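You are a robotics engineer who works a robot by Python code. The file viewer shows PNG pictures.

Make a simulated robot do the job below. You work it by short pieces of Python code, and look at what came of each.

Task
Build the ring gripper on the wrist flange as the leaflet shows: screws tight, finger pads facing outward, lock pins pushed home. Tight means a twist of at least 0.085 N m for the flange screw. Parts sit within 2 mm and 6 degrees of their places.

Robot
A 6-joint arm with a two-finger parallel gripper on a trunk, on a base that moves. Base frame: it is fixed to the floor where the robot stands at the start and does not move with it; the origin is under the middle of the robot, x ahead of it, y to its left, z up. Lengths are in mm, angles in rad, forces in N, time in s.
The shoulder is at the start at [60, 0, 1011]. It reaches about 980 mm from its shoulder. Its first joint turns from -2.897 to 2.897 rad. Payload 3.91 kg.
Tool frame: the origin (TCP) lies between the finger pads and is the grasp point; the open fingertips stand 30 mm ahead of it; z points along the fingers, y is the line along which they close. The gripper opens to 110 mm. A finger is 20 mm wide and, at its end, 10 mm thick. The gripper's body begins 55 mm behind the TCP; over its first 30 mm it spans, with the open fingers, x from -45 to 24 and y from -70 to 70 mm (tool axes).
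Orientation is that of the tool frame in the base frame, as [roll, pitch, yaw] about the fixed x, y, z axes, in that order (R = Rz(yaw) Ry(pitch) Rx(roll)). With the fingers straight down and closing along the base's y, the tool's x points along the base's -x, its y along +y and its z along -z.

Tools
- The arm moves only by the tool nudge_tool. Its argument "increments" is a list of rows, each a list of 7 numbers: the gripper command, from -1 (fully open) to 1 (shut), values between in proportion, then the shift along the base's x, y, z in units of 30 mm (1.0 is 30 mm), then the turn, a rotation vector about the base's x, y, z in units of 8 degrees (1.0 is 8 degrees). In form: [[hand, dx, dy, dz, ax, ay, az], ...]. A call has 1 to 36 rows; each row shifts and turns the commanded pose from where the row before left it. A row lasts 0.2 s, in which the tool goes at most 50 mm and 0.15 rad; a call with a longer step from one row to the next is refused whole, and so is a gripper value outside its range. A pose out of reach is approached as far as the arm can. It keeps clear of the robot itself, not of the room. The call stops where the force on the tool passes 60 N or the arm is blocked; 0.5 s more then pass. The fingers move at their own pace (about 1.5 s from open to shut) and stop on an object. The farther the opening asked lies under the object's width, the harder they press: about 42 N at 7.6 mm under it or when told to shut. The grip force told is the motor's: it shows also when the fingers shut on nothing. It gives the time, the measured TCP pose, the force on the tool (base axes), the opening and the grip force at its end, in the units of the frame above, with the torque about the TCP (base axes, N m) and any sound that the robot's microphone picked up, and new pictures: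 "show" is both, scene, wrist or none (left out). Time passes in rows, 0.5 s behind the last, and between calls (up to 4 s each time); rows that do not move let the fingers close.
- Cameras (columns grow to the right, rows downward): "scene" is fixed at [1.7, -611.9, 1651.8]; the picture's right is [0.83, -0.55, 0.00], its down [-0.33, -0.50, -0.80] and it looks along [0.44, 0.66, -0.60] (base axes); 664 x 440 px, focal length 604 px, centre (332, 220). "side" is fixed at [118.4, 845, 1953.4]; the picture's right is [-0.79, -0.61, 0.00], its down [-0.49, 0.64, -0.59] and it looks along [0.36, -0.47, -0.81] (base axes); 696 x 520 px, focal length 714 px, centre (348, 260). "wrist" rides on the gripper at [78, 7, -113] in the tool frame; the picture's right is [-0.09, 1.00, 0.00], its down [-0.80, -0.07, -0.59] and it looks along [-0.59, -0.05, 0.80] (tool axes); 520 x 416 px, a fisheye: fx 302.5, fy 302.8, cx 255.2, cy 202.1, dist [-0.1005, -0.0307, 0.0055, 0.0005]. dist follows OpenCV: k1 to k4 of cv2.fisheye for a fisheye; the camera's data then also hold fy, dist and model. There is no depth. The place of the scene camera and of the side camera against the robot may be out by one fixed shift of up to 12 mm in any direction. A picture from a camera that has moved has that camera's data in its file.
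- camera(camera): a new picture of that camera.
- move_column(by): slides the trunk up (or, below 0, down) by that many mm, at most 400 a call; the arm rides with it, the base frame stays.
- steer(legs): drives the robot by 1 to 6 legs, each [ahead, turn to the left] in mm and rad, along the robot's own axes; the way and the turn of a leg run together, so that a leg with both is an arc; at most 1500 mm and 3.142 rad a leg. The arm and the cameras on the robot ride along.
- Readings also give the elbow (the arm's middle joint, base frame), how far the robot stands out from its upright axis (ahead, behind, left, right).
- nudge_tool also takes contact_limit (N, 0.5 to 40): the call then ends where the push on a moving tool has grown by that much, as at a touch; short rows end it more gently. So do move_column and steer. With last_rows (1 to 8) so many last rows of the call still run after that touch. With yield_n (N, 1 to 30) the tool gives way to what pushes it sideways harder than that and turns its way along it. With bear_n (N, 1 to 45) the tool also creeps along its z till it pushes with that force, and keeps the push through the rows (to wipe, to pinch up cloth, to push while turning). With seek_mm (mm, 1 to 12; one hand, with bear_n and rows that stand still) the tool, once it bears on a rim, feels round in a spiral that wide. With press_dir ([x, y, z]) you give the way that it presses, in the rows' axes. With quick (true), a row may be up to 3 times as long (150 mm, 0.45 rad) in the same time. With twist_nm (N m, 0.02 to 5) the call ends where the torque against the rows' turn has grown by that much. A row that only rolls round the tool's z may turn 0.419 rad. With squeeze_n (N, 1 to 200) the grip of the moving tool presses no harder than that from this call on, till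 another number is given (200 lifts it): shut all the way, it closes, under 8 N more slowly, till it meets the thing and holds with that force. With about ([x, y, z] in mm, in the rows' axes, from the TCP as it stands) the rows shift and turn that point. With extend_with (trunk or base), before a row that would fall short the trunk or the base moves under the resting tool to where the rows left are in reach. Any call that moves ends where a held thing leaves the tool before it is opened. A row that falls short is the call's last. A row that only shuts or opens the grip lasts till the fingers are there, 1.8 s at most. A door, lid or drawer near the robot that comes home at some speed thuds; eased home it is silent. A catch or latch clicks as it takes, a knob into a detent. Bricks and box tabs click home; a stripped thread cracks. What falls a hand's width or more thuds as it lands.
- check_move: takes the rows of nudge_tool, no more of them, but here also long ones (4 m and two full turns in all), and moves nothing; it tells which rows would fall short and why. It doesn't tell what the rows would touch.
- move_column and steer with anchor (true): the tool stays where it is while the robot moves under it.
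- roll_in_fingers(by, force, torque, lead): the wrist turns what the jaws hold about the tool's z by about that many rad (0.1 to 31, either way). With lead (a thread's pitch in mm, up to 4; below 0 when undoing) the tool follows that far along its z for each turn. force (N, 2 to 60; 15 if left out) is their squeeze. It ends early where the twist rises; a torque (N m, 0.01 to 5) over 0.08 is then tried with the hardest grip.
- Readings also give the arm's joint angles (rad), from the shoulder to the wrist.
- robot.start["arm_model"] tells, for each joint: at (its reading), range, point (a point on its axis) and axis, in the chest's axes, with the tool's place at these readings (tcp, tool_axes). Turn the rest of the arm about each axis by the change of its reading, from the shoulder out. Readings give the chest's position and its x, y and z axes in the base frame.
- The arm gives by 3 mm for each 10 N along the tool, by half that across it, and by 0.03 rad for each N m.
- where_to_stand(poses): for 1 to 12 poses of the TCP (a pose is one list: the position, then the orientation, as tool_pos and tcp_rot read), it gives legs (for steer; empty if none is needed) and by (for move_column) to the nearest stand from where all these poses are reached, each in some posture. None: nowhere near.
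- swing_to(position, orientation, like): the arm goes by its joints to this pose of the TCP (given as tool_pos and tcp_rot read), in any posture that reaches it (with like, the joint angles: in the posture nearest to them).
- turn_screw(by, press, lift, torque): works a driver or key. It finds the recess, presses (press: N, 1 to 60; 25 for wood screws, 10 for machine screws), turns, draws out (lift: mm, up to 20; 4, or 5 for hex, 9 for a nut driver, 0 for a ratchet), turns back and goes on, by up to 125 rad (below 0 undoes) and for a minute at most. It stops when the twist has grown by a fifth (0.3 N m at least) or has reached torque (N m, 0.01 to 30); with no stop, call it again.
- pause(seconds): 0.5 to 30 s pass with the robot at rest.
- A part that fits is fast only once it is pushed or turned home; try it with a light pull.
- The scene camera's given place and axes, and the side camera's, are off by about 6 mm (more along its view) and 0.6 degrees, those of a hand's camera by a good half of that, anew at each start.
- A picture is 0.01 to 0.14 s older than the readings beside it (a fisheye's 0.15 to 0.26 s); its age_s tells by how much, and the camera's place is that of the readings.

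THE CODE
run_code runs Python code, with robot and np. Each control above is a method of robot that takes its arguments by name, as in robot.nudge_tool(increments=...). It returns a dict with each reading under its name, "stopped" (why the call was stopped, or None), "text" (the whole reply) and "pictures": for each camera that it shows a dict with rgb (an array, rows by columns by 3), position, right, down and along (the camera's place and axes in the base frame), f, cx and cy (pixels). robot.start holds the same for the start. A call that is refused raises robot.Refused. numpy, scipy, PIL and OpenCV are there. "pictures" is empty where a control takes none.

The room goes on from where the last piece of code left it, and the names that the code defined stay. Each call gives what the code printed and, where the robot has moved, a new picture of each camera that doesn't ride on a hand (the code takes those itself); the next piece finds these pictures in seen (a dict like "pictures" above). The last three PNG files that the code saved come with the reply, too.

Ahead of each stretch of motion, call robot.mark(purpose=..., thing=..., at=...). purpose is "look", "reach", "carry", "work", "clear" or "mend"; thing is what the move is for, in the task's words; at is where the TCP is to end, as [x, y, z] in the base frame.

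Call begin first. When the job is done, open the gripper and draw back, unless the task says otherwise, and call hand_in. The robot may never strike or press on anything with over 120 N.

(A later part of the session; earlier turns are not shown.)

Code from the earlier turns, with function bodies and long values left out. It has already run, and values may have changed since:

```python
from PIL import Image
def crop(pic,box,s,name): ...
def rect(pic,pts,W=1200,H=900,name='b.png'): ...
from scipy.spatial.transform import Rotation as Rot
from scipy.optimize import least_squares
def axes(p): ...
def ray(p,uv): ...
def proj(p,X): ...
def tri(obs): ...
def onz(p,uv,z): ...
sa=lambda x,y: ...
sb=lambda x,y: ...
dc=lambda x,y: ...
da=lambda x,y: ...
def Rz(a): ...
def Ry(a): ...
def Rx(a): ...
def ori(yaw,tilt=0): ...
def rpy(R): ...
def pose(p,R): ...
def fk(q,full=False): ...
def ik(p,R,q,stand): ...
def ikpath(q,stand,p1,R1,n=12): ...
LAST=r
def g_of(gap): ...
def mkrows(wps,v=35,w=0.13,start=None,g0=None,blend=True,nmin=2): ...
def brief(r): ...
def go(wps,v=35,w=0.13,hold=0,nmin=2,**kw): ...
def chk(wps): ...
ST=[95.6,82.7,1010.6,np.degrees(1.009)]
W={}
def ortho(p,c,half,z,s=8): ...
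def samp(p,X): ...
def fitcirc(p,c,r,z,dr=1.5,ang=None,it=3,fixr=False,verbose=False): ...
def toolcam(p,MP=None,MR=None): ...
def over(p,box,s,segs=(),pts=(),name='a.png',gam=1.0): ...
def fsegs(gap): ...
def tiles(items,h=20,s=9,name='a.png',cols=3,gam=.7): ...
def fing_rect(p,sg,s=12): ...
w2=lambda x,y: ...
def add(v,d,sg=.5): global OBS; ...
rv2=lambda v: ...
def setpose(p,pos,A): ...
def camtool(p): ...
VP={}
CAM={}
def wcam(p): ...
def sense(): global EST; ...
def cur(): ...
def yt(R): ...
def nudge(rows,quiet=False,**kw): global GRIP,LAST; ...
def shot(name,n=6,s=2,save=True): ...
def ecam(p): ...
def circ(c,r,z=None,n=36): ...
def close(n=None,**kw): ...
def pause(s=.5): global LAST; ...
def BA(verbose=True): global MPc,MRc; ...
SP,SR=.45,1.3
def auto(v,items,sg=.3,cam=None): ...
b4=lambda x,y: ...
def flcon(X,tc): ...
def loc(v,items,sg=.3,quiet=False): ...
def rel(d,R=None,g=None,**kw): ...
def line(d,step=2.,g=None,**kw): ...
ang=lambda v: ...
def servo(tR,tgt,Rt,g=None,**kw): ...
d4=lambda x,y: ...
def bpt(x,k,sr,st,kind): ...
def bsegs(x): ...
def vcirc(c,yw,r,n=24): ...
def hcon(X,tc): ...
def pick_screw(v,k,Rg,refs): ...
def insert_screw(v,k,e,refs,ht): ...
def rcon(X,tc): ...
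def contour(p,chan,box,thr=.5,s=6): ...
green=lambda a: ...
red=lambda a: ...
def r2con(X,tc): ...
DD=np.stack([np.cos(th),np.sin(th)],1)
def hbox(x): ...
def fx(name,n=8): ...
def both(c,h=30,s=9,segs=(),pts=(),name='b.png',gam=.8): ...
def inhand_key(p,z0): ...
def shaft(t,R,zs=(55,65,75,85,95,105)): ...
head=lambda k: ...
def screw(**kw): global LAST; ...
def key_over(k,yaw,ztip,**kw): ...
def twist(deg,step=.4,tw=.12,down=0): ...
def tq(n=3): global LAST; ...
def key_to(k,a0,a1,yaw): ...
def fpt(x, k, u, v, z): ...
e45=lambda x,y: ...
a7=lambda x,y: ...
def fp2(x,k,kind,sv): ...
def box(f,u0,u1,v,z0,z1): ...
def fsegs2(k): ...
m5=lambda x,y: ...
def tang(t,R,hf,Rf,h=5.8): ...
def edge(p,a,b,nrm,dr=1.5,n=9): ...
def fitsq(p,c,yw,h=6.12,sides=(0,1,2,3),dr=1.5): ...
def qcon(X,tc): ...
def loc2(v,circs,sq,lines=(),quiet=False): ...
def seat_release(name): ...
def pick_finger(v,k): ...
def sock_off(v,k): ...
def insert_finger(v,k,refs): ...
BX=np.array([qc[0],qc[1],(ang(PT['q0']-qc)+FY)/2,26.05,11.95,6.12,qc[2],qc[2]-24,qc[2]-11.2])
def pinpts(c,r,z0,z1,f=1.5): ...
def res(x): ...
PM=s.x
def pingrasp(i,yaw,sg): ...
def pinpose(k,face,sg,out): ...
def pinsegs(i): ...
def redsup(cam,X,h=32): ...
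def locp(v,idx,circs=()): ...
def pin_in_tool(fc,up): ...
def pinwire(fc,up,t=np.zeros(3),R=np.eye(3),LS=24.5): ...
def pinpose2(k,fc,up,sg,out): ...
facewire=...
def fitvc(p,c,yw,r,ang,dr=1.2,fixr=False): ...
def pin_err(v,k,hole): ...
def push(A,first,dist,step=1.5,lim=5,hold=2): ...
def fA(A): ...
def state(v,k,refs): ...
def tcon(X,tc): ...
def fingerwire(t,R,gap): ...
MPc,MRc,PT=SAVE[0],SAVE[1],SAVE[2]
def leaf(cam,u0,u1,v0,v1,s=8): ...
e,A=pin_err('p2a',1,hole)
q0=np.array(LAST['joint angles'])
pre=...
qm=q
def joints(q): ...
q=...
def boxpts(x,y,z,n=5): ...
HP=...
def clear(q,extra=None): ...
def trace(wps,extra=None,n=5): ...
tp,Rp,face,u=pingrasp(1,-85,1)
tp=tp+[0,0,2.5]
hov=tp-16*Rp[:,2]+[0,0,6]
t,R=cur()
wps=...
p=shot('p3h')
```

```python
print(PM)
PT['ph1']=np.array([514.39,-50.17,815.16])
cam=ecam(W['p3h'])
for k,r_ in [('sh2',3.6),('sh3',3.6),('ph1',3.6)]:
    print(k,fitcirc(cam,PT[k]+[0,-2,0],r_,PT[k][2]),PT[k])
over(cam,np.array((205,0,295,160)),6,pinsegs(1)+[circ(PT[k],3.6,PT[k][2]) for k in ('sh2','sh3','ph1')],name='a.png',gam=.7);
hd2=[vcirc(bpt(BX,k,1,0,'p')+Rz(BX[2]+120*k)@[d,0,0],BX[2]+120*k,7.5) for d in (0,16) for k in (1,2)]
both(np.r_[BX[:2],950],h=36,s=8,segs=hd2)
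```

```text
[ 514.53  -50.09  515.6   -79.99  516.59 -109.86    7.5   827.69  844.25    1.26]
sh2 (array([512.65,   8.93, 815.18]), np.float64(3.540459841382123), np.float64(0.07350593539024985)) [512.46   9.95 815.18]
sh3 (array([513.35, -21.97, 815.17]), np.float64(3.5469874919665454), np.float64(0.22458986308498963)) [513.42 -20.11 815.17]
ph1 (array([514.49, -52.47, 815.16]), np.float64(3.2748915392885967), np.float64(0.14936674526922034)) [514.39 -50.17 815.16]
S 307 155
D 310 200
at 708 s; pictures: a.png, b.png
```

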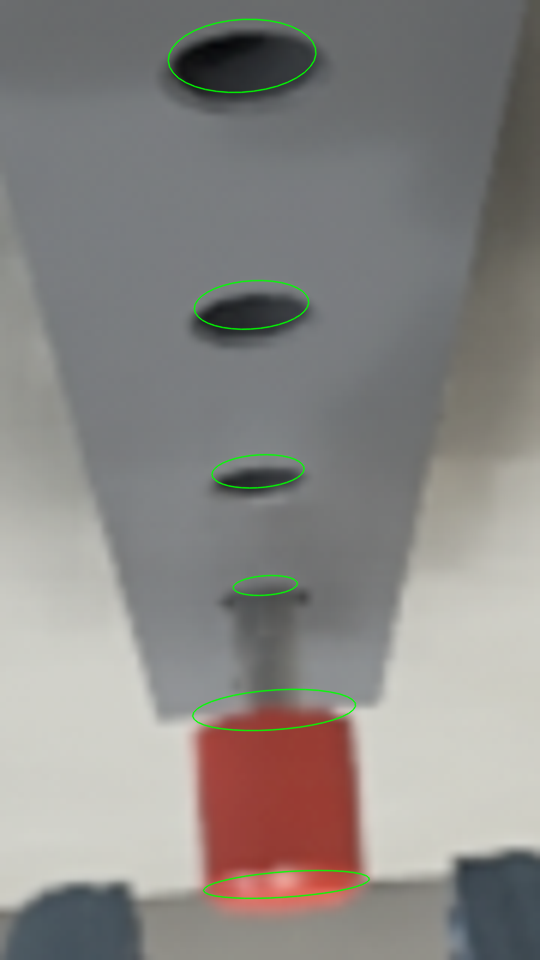

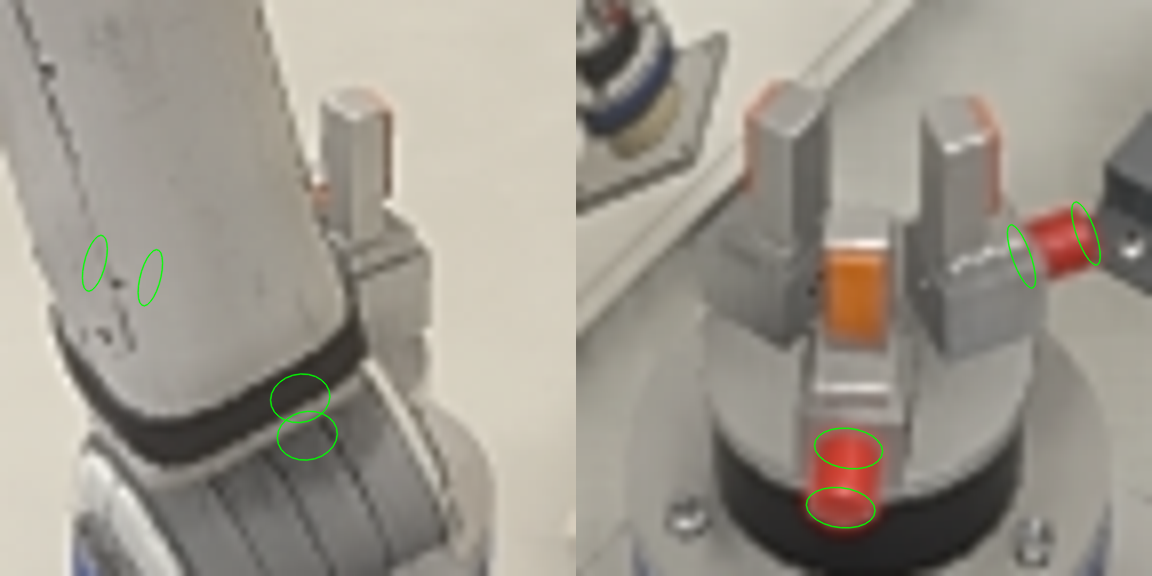

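```python
def loch(v,ks):
    p=W[v];t0,R0=p['est'];cam=ecam(p);cam=setpose(p,cam['position']+[0,0,-.8],axes(cam))
    for rep in range(2):
        ob=[(PT[k],proj(cam,fitcirc(cam,PT[k],3.5,PT[k][2],fixr=True)[0])) for k in ks]
        def mk(x):
            t=t0+x[:3];R=rv2(x[3:]/1000)@R0;return t,R,setpose(p,t+R@MPc,R@MRc)
        s=least_squares(lambda x:np.concatenate([(proj(mk(x)[2],X)-uv)/.35 for X,uv in ob]+[(x-[0,0,-.5,0,0,0])/[.6,.6,.7,SR,SR,SR]]),np.zeros(6),loss='soft_l1')
        t,R,cam=mk(s.x)
    VP[v]=(t,R);CAM[v]=cam;print('loc',t,yt(R),'d',s.x,'res',[np.round(np.linalg.norm(proj(cam,X)-uv),1).item() for X,uv in ob])
    sup=redsup(cam,np.r_[PM[2:4],836])
    s=least_squares(lambda x:(proj(cam,pinpts([x[0],PM[3]],x[1],x[2],x[3],1.2))@DD.T).max(0)-sup,[PM[2],7.5,828,844.5],loss='soft_l1');print('pin x,r,z0,z1',s.x,np.sqrt((s.fun**2).mean()))
    return t,R,s.x
t,R,px=loch('p3h',['sh2','sh3','ph1'])
tp3=tp+[px[0]-PM[2],0,.5]
servo(VP['p3h'],tp3,Rp,v=10,hold=3)
p=shot('p3g');t,R,px=loch('p3g',['sh2','sh3','ph1']);print(t-tp3)
over(CAM['p3g'],np.array((205,0,305,200)),5,pinsegs(1)+[circ(PT[k],3.6,PT[k][2]) for k in ('sh2','sh3','ph1')],name='a.png',gam=.7);
```

```text
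loc [514.1  -49.42 868.78] [-84.93 -55.09  -0.28] d [-0.01 -0.23 -1.03  0.18  0.01  0.38] res [0.4, 0.6, 0.1]
pin x,r,z0,z1 [515.33   7.27 827.98 844.49] 0.27917956009540795
time_s: 709.5 | tool_pos: [512.8, -62.7, 860.8] | tcp_rot: [3.134, 0.954, 1.658] | contact_force: [0.7, 0.0, 0.5] | mean force: [0.05, 0.01, 0.0] | wrist_torque: [0.01, 0.04, 0.0] | finger_gap: 25.5 | grasp_force: 0.3 | joint angles: [1.089, 0.562, 0.0, 2.335, -1.569, 0.932, 2.847] | joints allow a turn about the tool's z of: [0.175, -5.76] | chest position: [96.6, 83.4, 1010.7] | stopped: None
   EST [513.11 -61.99 860.78] [-85.1  -54.64   0.46]
loc [513.12 -62.51 859.46] [-85.07 -54.63   0.46] d [ 0.01 -0.52 -1.31  0.23  0.01  0.6 ] res [0.3, 0.1, 0.5]
pin x,r,z0,z1 [515.3    7.22 828.09 844.59] 0.2701988055047821
[-0.67 -0.09  1.57]
at 710 s; pictures: scene, side, w.png, a.png
```

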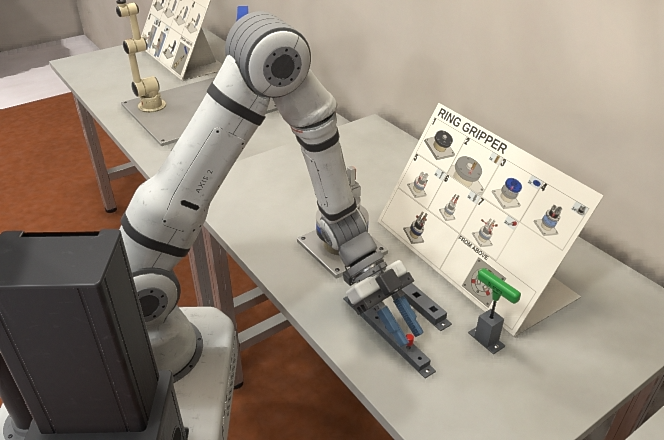

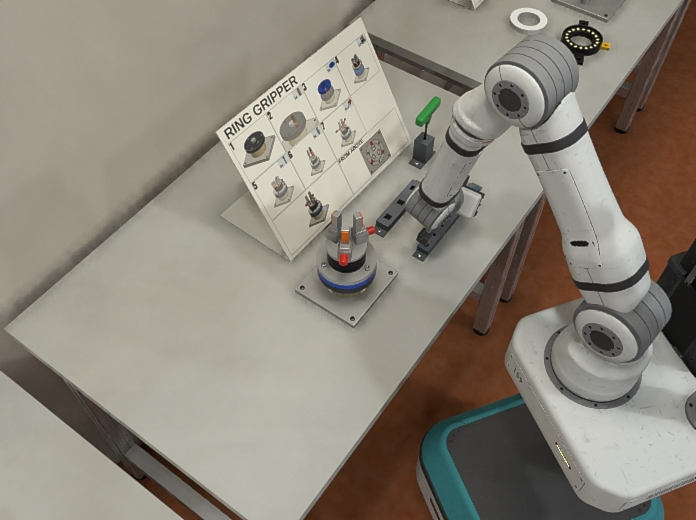

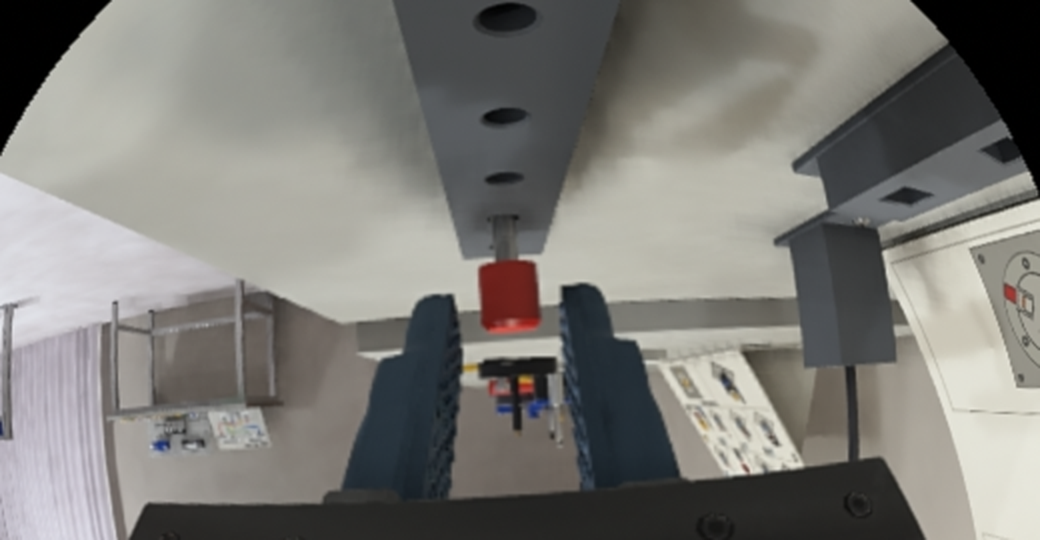

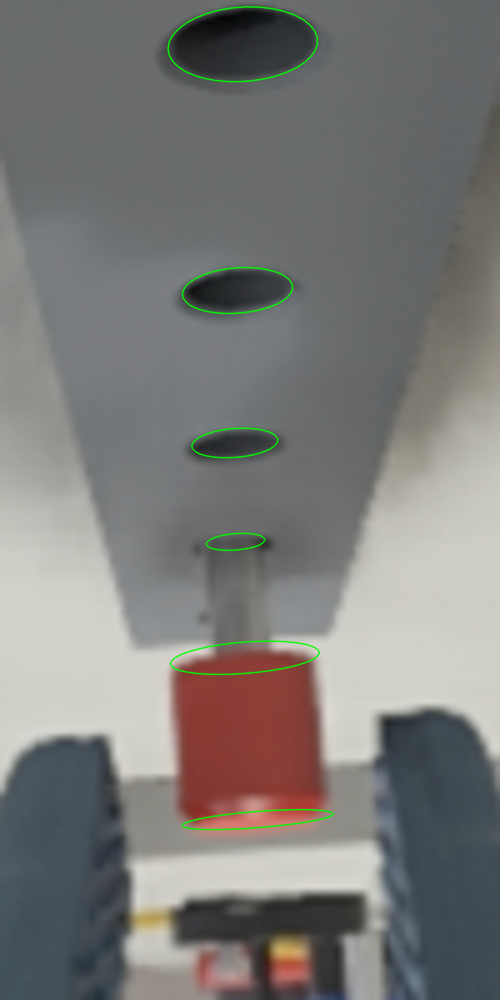

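```python
nudge([[g_of(25),.3/30,0,-2.3/30,0,0,0]]+[[1,0,0,0,0,0,0]]*3,squeeze_n=200)
p=shot('p3c');t,R,px=loch('p3c',['sh2','sh3','ph1'])
fc=R.T@(np.array([px[0],-80.1,828.1])-t);up=R.T@np.array([0,0,-1.]);print(fc,up)
over(CAM['p3c'],np.array((215,90,295,190)),8,pinwire(fc,up,t,R,13),name='a.png',gam=.7);
t0,R1=pinpose2(0,fc,up,1,0);t33,_=pinpose2(0,fc,up,1,34);print(t0,t33,yt(R1))
PINX=np.array([fc+up*s for s in (0,13,27)])
t,R=cur()
wps=[(t+[0,0,18],R,1),(t+[4,0,55],ori(-80,-42),1),(np.array([590,30,975.]),ori(-38,-5),1),(np.array([668,140,975.]),ori(-5,25),1),(t33+[3,-45,5],R1,1),(t33,R1,1),(t0,R1,1)]
trace(wps,PINX);chk(wps)
```

```text
time_s: 710.6 | tool_pos: [513.6, -62.5, 857.6] | tcp_rot: [3.134, 0.954, 1.658] | contact_force: [0.4, -0.4, -1.3] | mean force: [0.41, -0.04, 0.03] | wrist_torque: [0.0, 0.0, -0.02] | finger_gap: 13.3 | grasp_force: 42.2 | joint angles: [1.089, 0.569, 0.0, 2.335, -1.574, 0.932, 2.852] | joints allow a turn about the tool's z of: [0.175, -5.76] | chest position: [96.6, 83.4, 1010.7] | stopped: None
   EST [513.77 -62.32 857.74] [-84.91 -54.61   0.3 ]
loc [513.18 -62.6  857.24] [-84.91 -54.6    0.29] d [-0.58 -0.29 -0.5   0.2   0.09 -0.25] res [0.2, 0.3, 0.2]
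pin x,r,z0,z1 [514.7    7.07 828.02 844.64] 0.38098360064532927
[13.58 -0.2  31.2 ] [ 0.82 -0.    0.58]
[652.59 235.35 959.51] [686.58 236.34 959.51] [ 1.67 35.4   0.  ]
[514. -62. 876.] [ 1.09  0.52  0.    2.34 -1.54  0.93  2.79] 0.0 margin 0.15 sing 0.93 asm/leaf/key/rack [ 32. 140.  82. -10.]
[518. -62. 913.] [ 1.17  0.33  0.    2.33 -1.34  0.71  2.4 ] 0.0 margin 0.22 sing 0.71 asm/leaf/key/rack [ 47. 153.  81.  11.]
[590.  30. 975.] [ 1.21  0.28  0.    1.97 -0.05  0.81  0.5 ] 0.0 margin 0.25 sing 0.57 asm/leaf/key/rack [ 77. 147.  86.  51.]
[668. 140. 975.] [1.01 0.68 0.   1.37 0.04 1.53 0.08] 0.0 margin 0.48 sing 0.86 asm/leaf/key/rack [ 36.  63. 108. 114.]
[690. 191. 965.] [0.92 0.86 0.   1.11 0.04 1.79 0.06] 0.0 margin 0.22 sing 1.54 asm/leaf/key/rack [  9.   2. 181. 119.]
[687. 236. 960.] [0.85 0.87 0.   1.1  0.07 1.78 0.12] 0.0 margin 0.22 sing 1.78 asm/leaf/key/rack [  0.   2. 231. 114.]
[653. 235. 960.] [0.85 0.78 0.   1.28 0.08 1.69 0.12] 0.0 margin 0.23 sing 1.69 asm/leaf/key/rack [  0.   8. 257. 114.]
every row is in reach
at 711 s; pictures: scene, side, w.png, a.png
```

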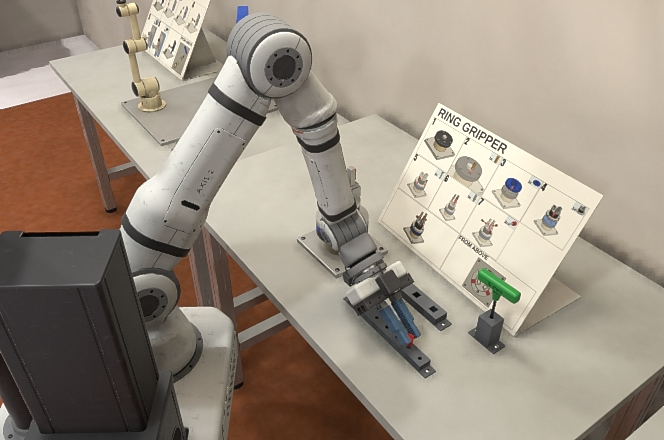

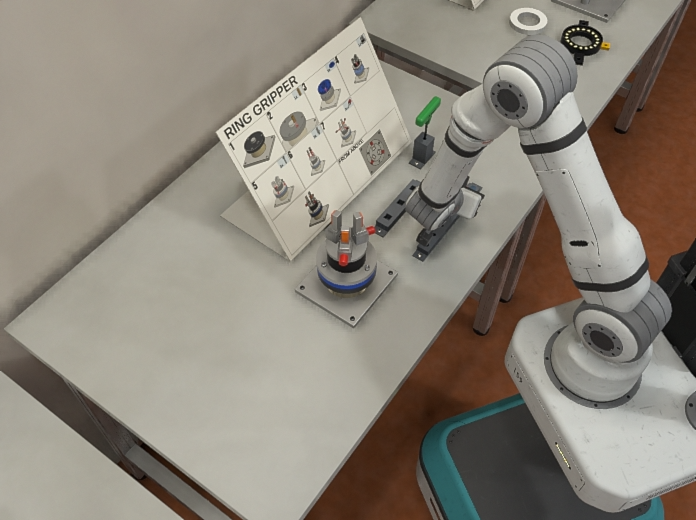

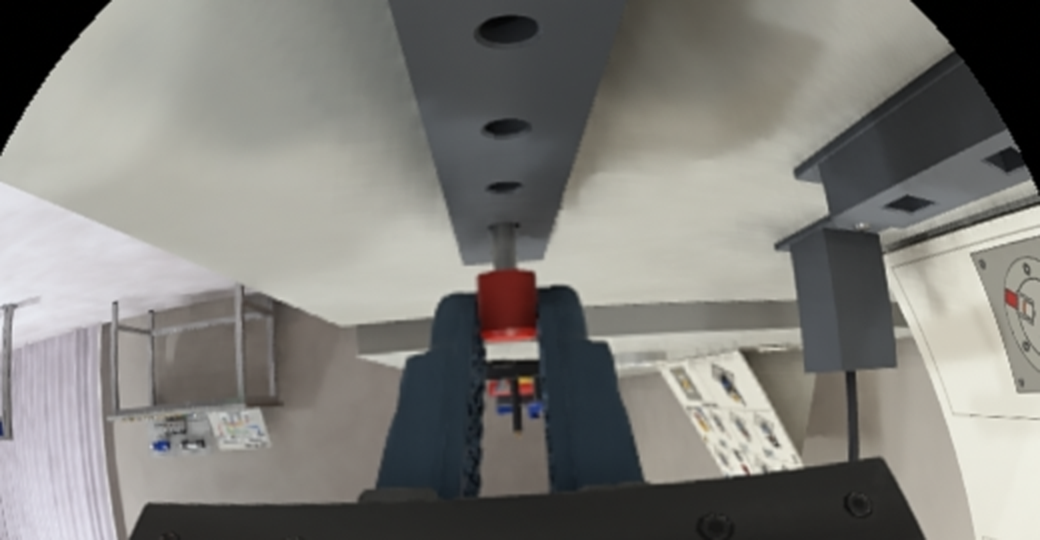

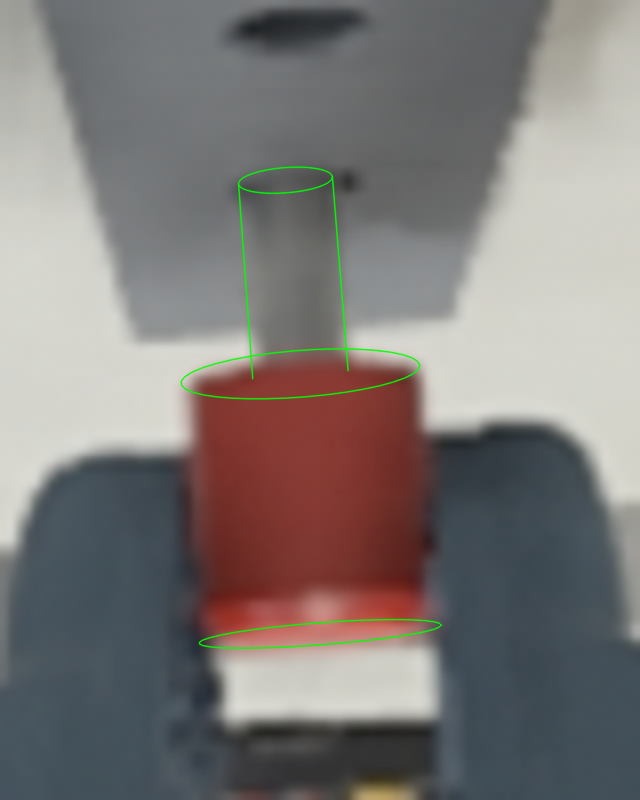

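```python
qn=np.array(LAST['joint angles']);J,AXS=joints(qn);t,R=cur()
def ring(c,a,r):
    a=a/np.linalg.norm(a);b=np.cross(a,[.3,.2,1]);b/=np.linalg.norm(b);d=np.cross(a,b);th=np.linspace(0,2*np.pi,40)
    return c+r*(np.outer(np.cos(th),b)+np.outer(np.sin(th),d))
print([ (k,PT[k]) for k in ('L1','L2','L3','L4')],R.T@(J[4]-t))
segs=[ring(J[4]+AXS[4]*s,AXS[4],42) for s in (-40,40)]+[ring(t-R[:,2]*s,R[:,2],42) for s in (130,165)]
bx=lambda z:[t+R@np.array([x,y,z]) for x,y in((-45,-70),(-45,70),(24,70),(24,-70),(-45,-70))]
segs+=[bx(-55),bx(-100)]
both(t-R[:,2]*130,h=70,s=4,segs=segs,name='a.png')
both(np.array([780,60,935.]),h=140,s=2,segs=[[PT[k] for k in ('L1','L2','L3','L4','L1')]],name='b.png')
```

```text
[('L1', array([ 854.61,  260.38, 1064.04])), ('L2', array([ 852.14, -160.09, 1064.34])), ('L3', array([ 707.85, -162.56,  800.71])), ('L4', array([704.09, 258.98, 804.33]))] [   0.41   -0.37 -204.38]
S 295 193
D 373 129
S 330 67
D 182 -1
at 711 s; pictures: a.png, b.png
```

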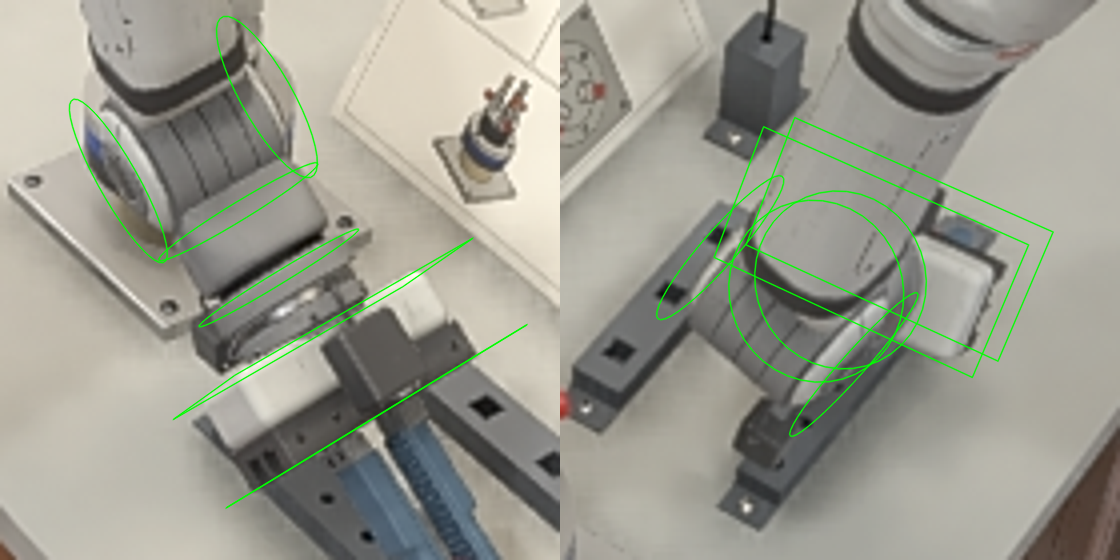

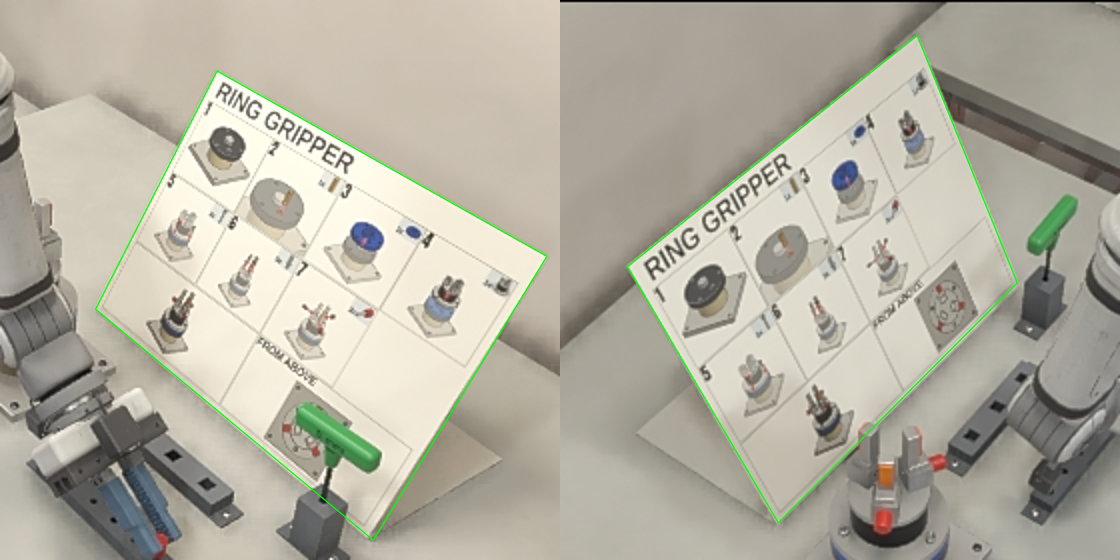

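```python
robot.mark(purpose='carry',thing='lock pin',at=list(map(float,t0)))
r=go(wps[:1],v=10,quiet=True,contact_limit=10);print(r['stopped'],r['contact_force'])
t37,_=pinpose2(0,fc,up,1,37)
if not r['stopped']:
    go(wps[1:4]+[(t37+[2,-50,5],ori(1,34),1),(t37,R1,1)],v=30,hold=3)
    p=shot('p3a')
    for k in ['pl1','pl2','pl3','pl4']: print(k,PT[k],proj(ecam(p),PT[k]))
    t,R=cur()
    over(ecam(p),np.array((170,20,340,190)),6,facewire(0)+pinwire(fc,up,t,R,26),name='a.png',gam=.8);
```

```text
None [0.4, -0.3, -0.4]
time_s: 716.7 | tool_pos: [689.5, 237.0, 957.6] | tcp_rot: [-3.138, -0.614, -3.111] | contact_force: [0.4, 0.1, -0.3] | mean force: [-0.37, -0.01, -0.21] | wrist_torque: [0.02, -0.02, -0.02] | finger_gap: 12.7 | grasp_force: 42.3 | joint angles: [0.852, 0.881, 0.0, 1.093, 0.072, 1.777, 0.119] | joints allow a turn about the tool's z of: [2.793, -3.142] | chest position: [96.7, 83.5, 1010.7] | stopped: None
   EST [689.27 236.84 958.64] [ 1.69 35.15 -0.25]
pl1 [524.41 294.85 811.13] [309.76  37.96]
pl2 [528.42 166.84 811.14] [190.38  47.91]
pl3 [646.39 170.62 811.17] [191.5  152.31]
pl4 [642.35 298.72 811.18] [325.6  142.12]
at 717 s; pictures: scene, side, w.png, a.png
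```

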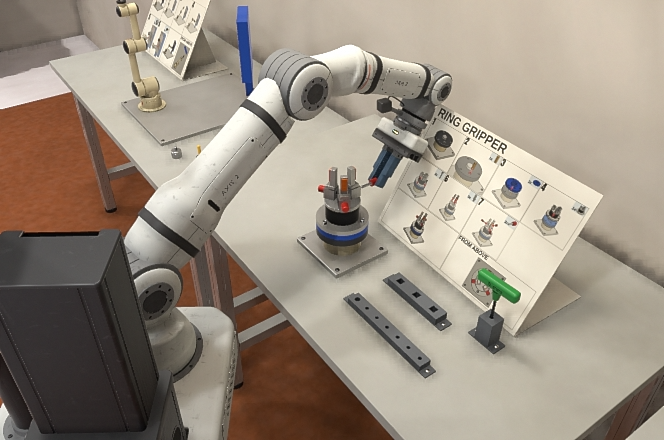

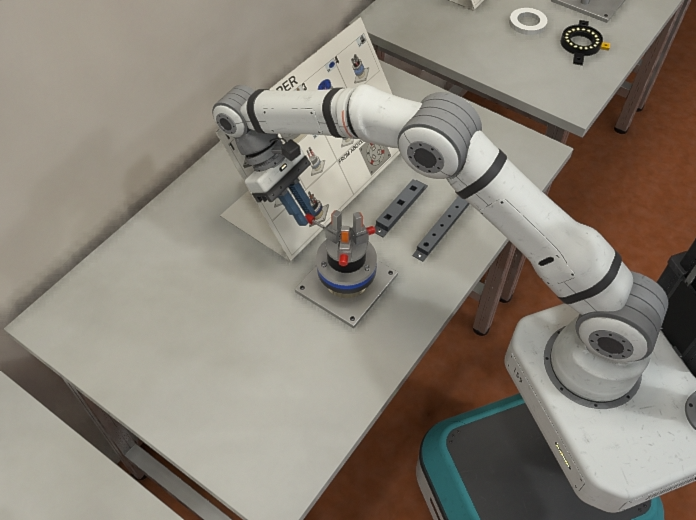

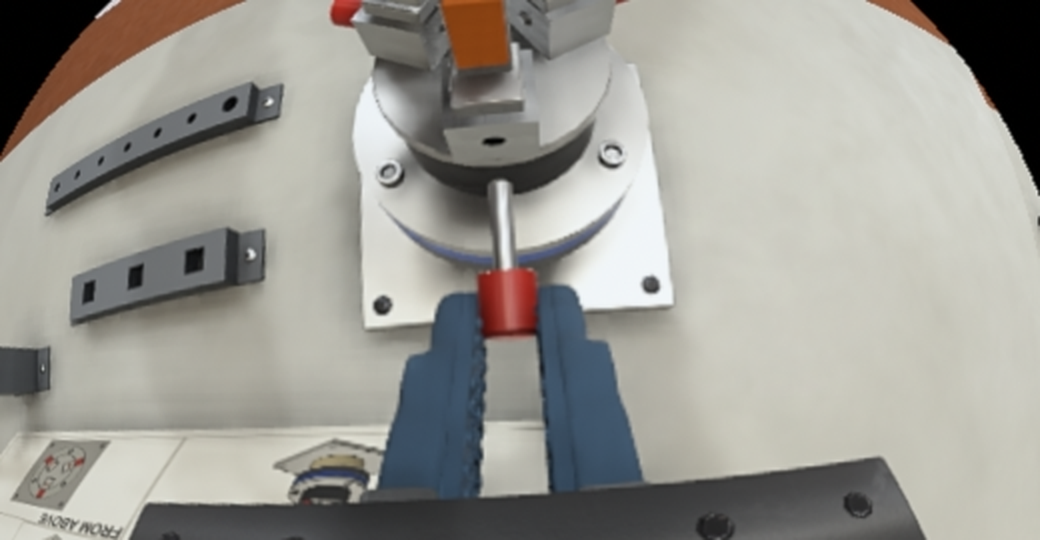

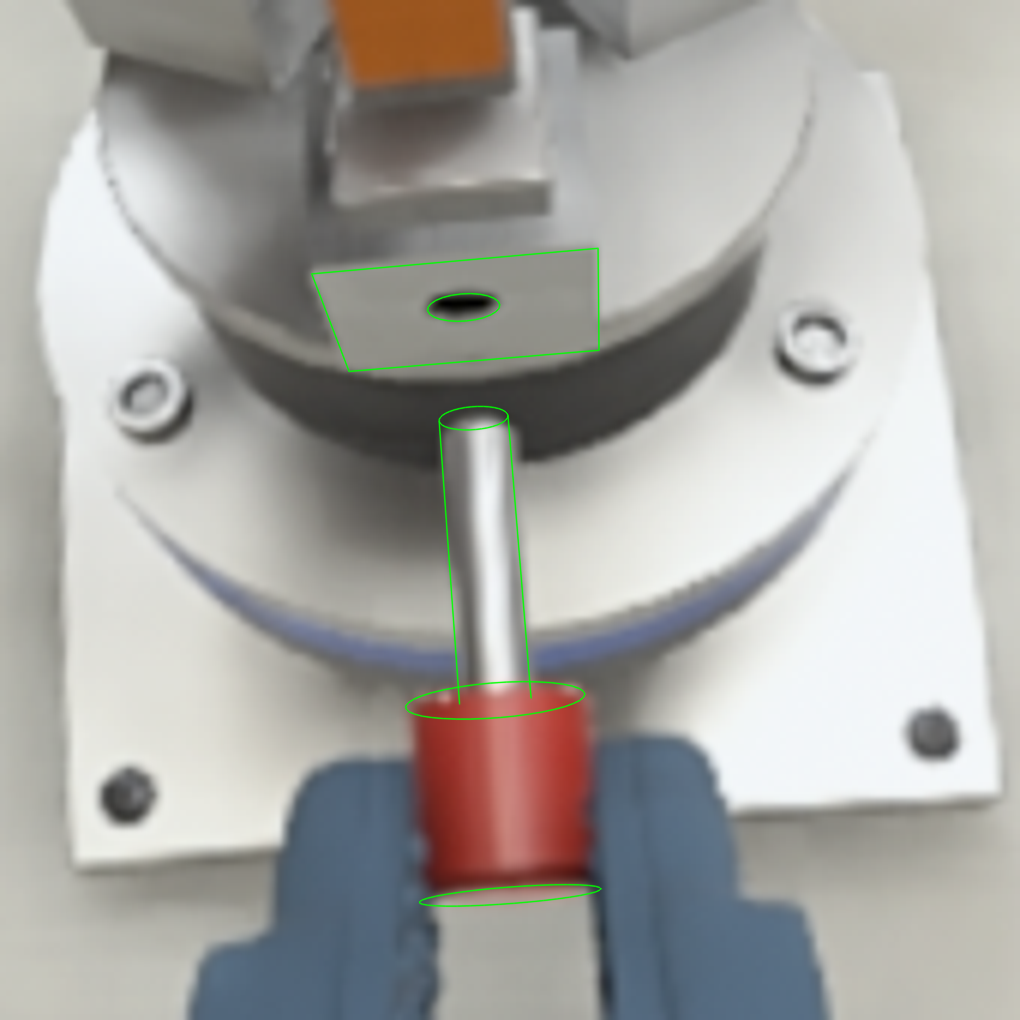

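```python
G0=[('pl3',4.6),('pl4',4.6)]
t,R=loc2('p3a',G0,());hole=bpt(BX,0,1,0,'p')
e,A=pin_err('p3a',0,hole)
QS={n:fx(n,16) for n in 'SD'}
def quad(c,segs,h=20,s=13,name='b.png'):
    rows=[]
    for n in 'SD':
        q=QS[n];u_,v_=np.round(proj(q,c)).astype(int);bx=np.array((u_-h,v_-h+3,u_+h,v_+h-3));print(n,bx)
        rows.append(np.hstack([over(q,bx,s,segs,name=None,gam=.9),over(q,bx,s,name=None,gam=.9)]))
    Image.fromarray(np.vstack(rows)).save(name)
quad(hole+A@[26,0,0],facewire(0)+pinwire(fc,up,t,R,26))
a=over(CAM['p3c'],np.array((220,75,290,185)),8,pinwire(fc,up,*VP['p3c'],26),name=None,gam=.8)
b=over(CAM['p3a'],np.array((220,75,290,185)),8,pinwire(fc,up,t,R,26),name=None,gam=.8)
Image.fromarray(np.hstack([a,b])).save('a.png')
```

```text
loc [689.37 237.26 958.55] [ 1.69 35.14 -0.23] d [ 0.1   0.42 -0.09  0.31 -0.1  -0.3 ] res [0.1, 0.0]
hole - tip (out, ccw, up) [-12.4   -0.57   1.21] pin lean deg (ccw, up) [-0.32 -0.26]
S [347 167 387 201]
D [298 205 338 239]
at 717 s; pictures: b.png, a.png
```

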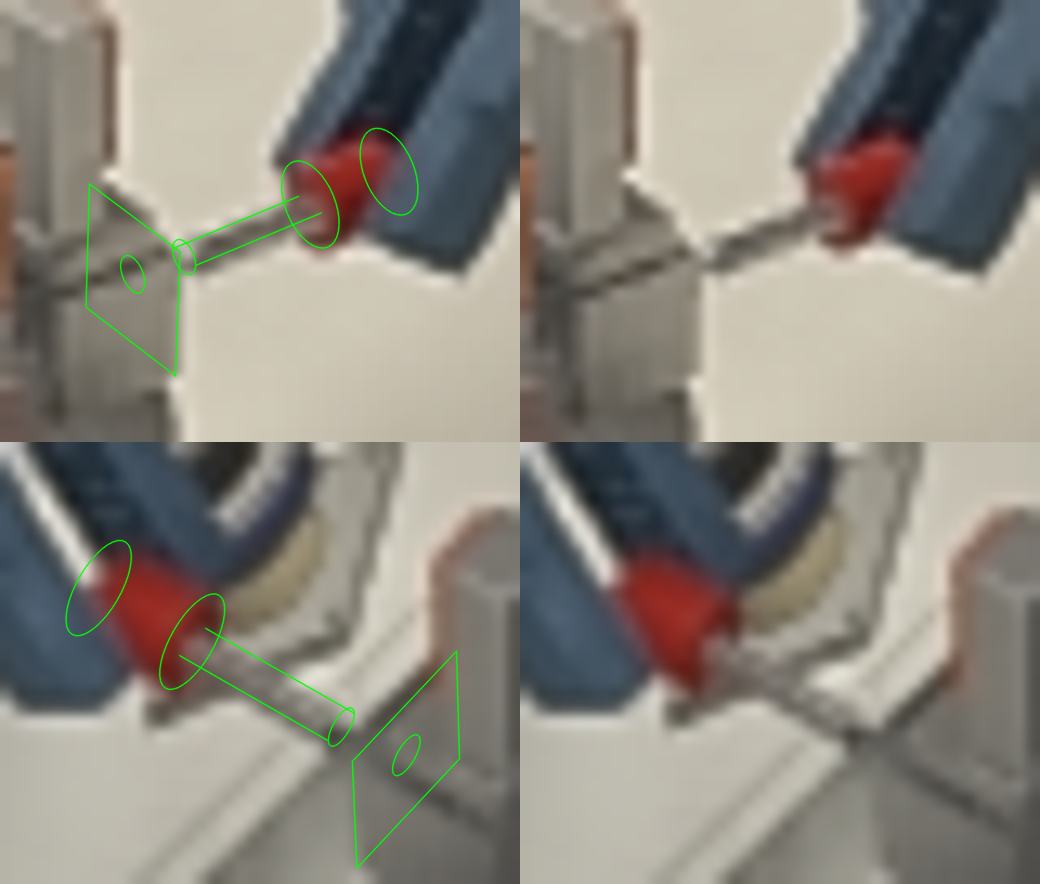

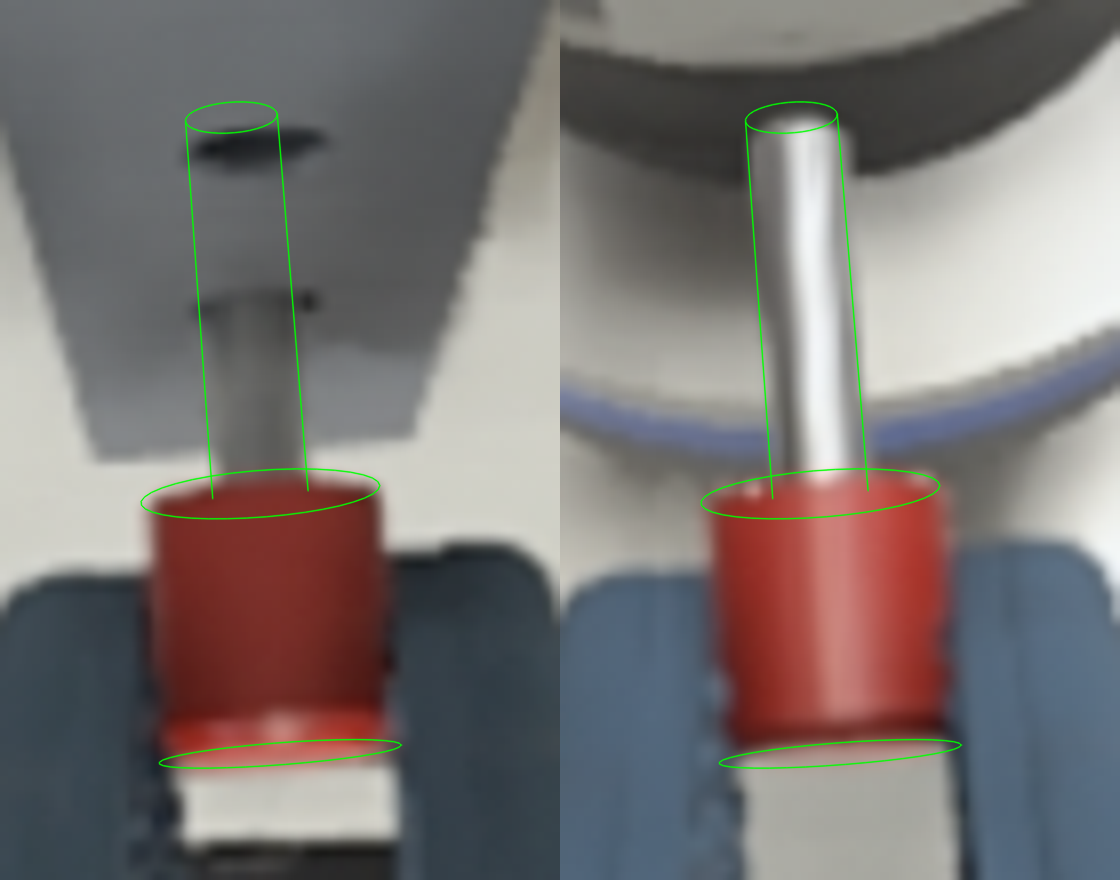

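```python
fc=fc+[0,.35,0]+R.T@[0,0,-.4];up=up+[0,.004,0];up/=np.linalg.norm(up)
e,A=pin_err('p3a',0,hole)
line(A@[e[0]+3.6,e[1],e[2]],step=3.5,hold=3,quiet=True)
f,e=state('p3b',0,G0);t,R=VP['p3b']
QS={n:fx(n,12) for n in 'SD'}
quad(hole+A@[20,0,0],facewire(0)+pinwire(fc,up,t,R,25.3))
over(CAM['p3b'],np.array((205,55,305,185)),7,facewire(0)+pinwire(fc,up,t,R,25.3),name='a.png',gam=.9);
```

```text
hole - tip (out, ccw, up) [-12.4   -1.02   1.61] pin lean deg (ccw, up) [-0.09 -0.26]
force out/ccw/up [ 0.23  0.22 -0.11]
loc [681.18 235.91 960.58] [ 1.64 35.13 -0.27] d [ 0.68  0.6  -0.07  0.4  -0.44 -0.86] res [0.1, 0.2]
hole - tip (out, ccw, up) [-4.18  0.09 -0.42] pin lean deg (ccw, up) [-0.07 -0.27]
S [345 168 385 202]
D [300 207 340 241]
at 718 s; pictures: scene, side, b.png, a.png
```

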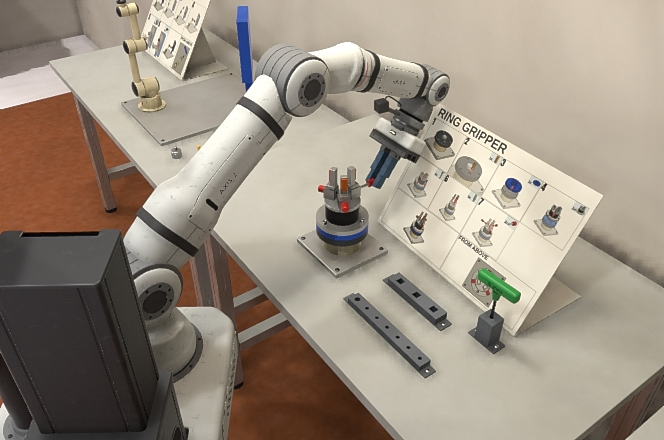

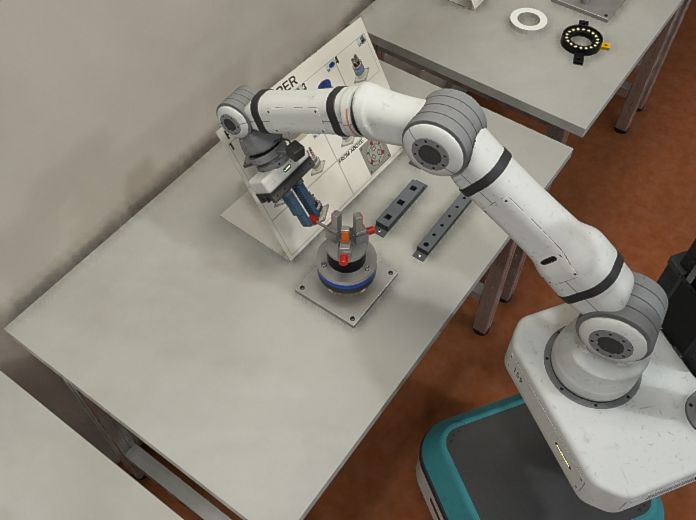

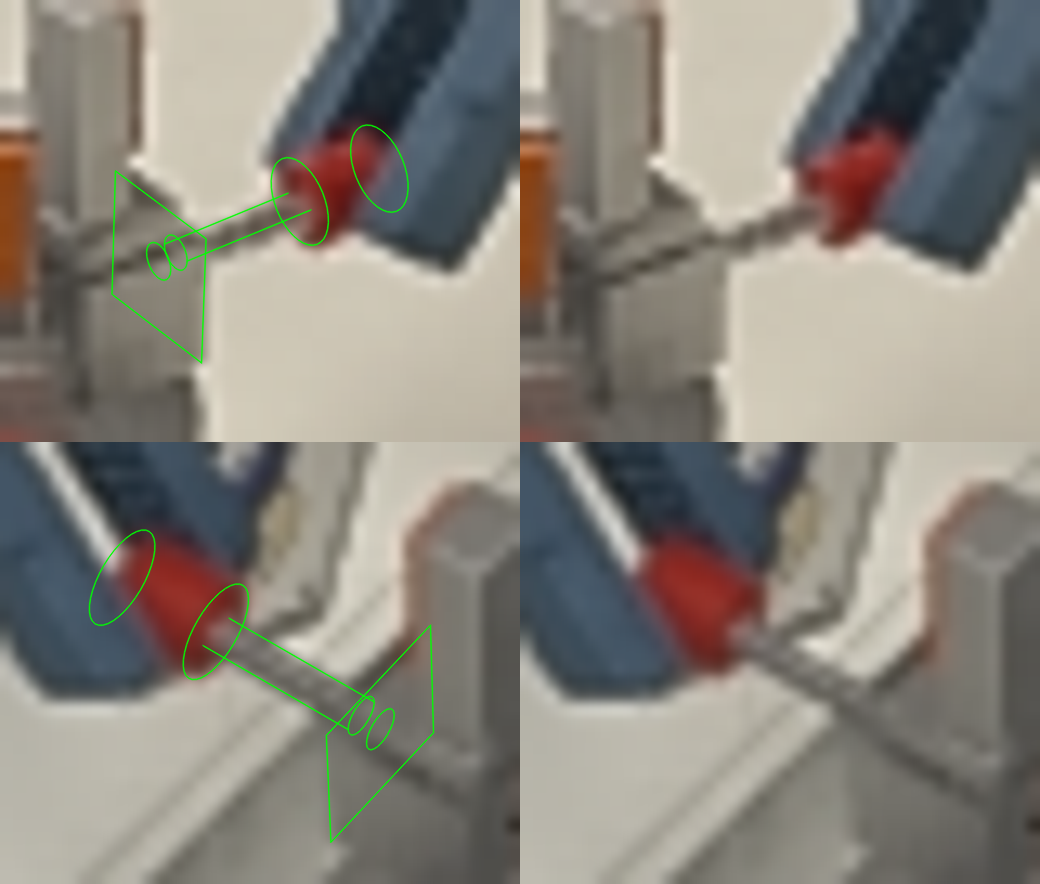

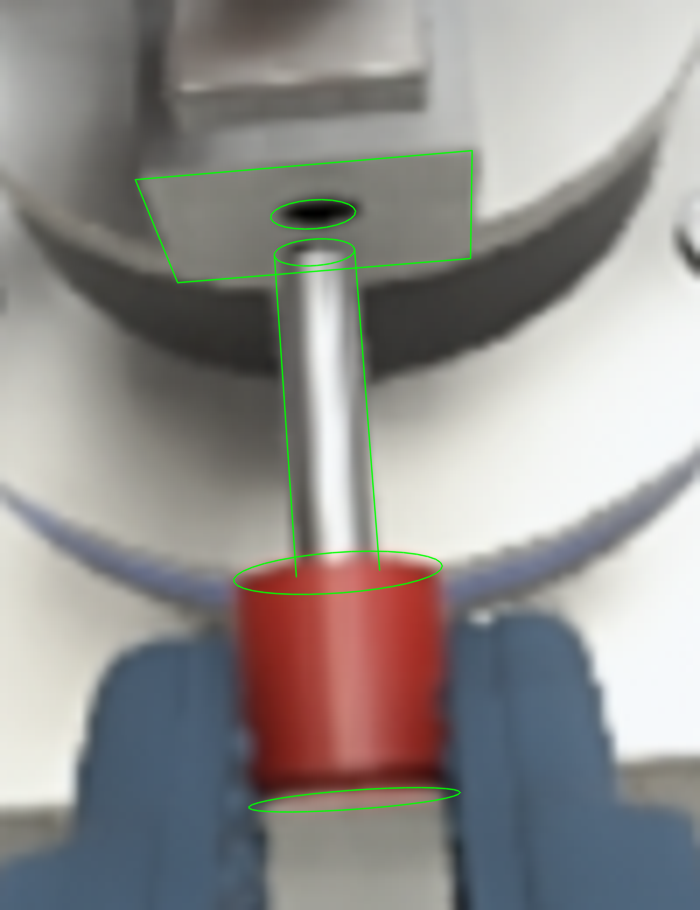

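```python
robot.mark(purpose='work',thing='lock pin',at=list(map(float,t0)))
r=push(A,[-1.2,.1,-.1],18,hold=3)
f,e=state('p3d',0,G0);t,R=VP['p3d']
over(CAM['p3d'],np.array((195,35,315,185)),6,facewire(0)+pinwire(fc,up,t,R,25.3),name='a.png',gam=.9);
```

```text
time_s: 721.4 | tool_pos: [661.8, 236.0, 959.5] | tcp_rot: [-3.138, -0.615, -3.112] | contact_force: [-1.3, 1.6, 0.1] | mean force: [0.09, 1.8, 0.46] | wrist_torque: [0.0, 0.04, -0.08] | finger_gap: 12.7 | grasp_force: 41.7 | joint angles: [0.85, 0.801, 0.0, 1.241, 0.073, 1.709, 0.119] | joints allow a turn about the tool's z of: [2.793, -2.967] | chest position: [96.6, 83.6, 1010.7] | stopped: None
   EST [661.16 235.21 960.59] [ 1.61 35.26 -0.21]
force out/ccw/up [0.14 1.8  0.46]
loc [661.78 235.53 960.57] [ 1.61 35.23 -0.2 ] d [ 0.62  0.32 -0.03  0.24 -0.39 -0.18] res [0.1, 0.1]
hole - tip (out, ccw, up) [15.26 -0.19 -0.5 ] pin lean deg (ccw, up) [ 0.   -0.17]
at 721 s; pictures: scene, side, a.png
```

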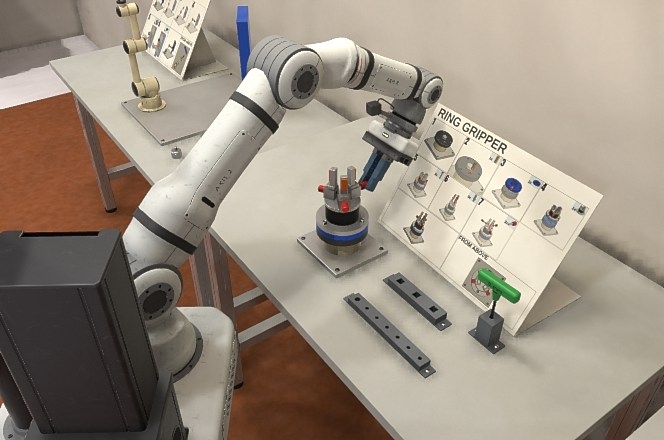

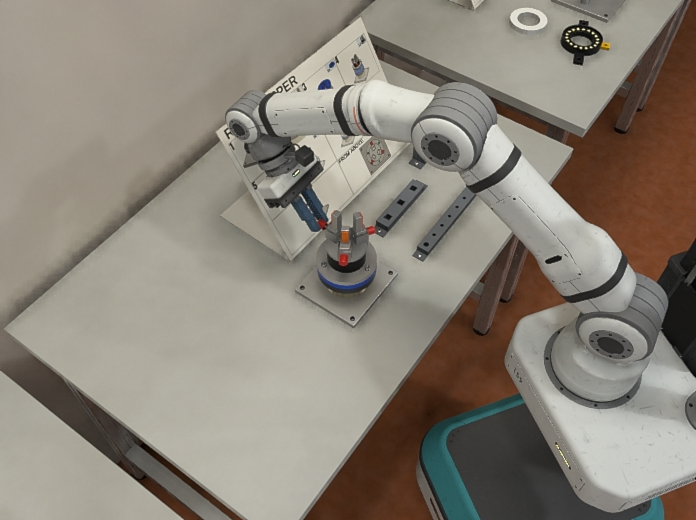

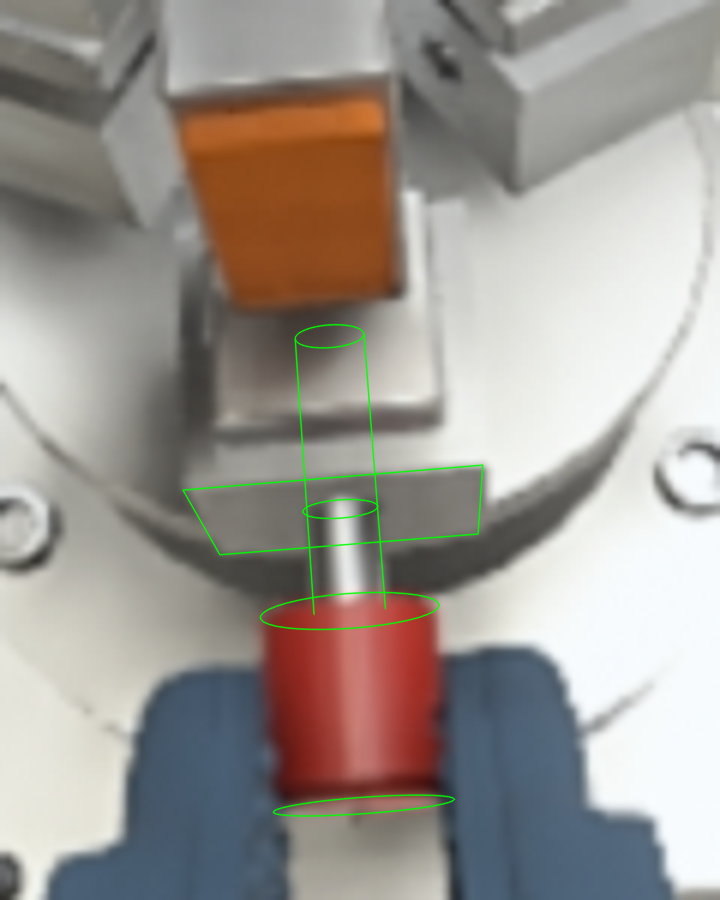

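```python
rows=[[1]+list(map(float,A@[-2,.15,0]/30))+[0,0,0]]*4+[[1]+list(map(float,A@[-1,0,0]/30))+[0,0,0]]*6+[[1,0,0,0,0,0,0]]*3
r=nudge(rows,contact_limit=16);print([k for k in r.keys() if 'sound' in k or 'hear' in k])
f,e=state('p3i',0,G0);t,R=VP['p3i']
a=over(CAM['p3i'],np.array((200,40,310,185)),5.5,facewire(0)+pinwire(fc,up,t,R,25.3),name=None,gam=.9)
b=over(CAM['p3i'],np.array((200,40,310,185)),5.5,name=None,gam=.9)
Image.fromarray(np.hstack([a,b])).save('a.png');crop(W['p3i'],(0,0,520,270),2,'w.png')
```

```text
time_s: 724.2 | tool_pos: [651.6, 236.2, 962.7] | tcp_rot: [-3.14, -0.606, -3.113] | contact_force: [10.1, 1.5, -0.6] | mean force: [11.0, 1.94, -0.53] | wrist_torque: [0.01, -0.2, -0.05] | finger_gap: 12.7 | grasp_force: 41.7 | joint angles: [0.846, 0.766, 0.0, 1.299, 0.075, 1.676, 0.119] | joints allow a turn about the tool's z of: [2.793, -2.967] | chest position: [96.7, 83.2, 1010.3] | stopped: None
   EST [651.55 236.13 962.24] [ 1.64 34.62 -0.15]
[]
force out/ccw/up [11.05  1.62 -0.53]
loc [651.89 235.97 962.02] [ 1.63 34.61 -0.16] d [ 0.34 -0.15 -0.22 -0.11 -0.24 -0.11] res [0.2, 0.3]
hole - tip (out, ccw, up) [24.94 -0.93 -1.36] pin lean deg (ccw, up) [ 0.01 -0.8 ]
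at 724 s; pictures: scene, side, a.png, w.png
```

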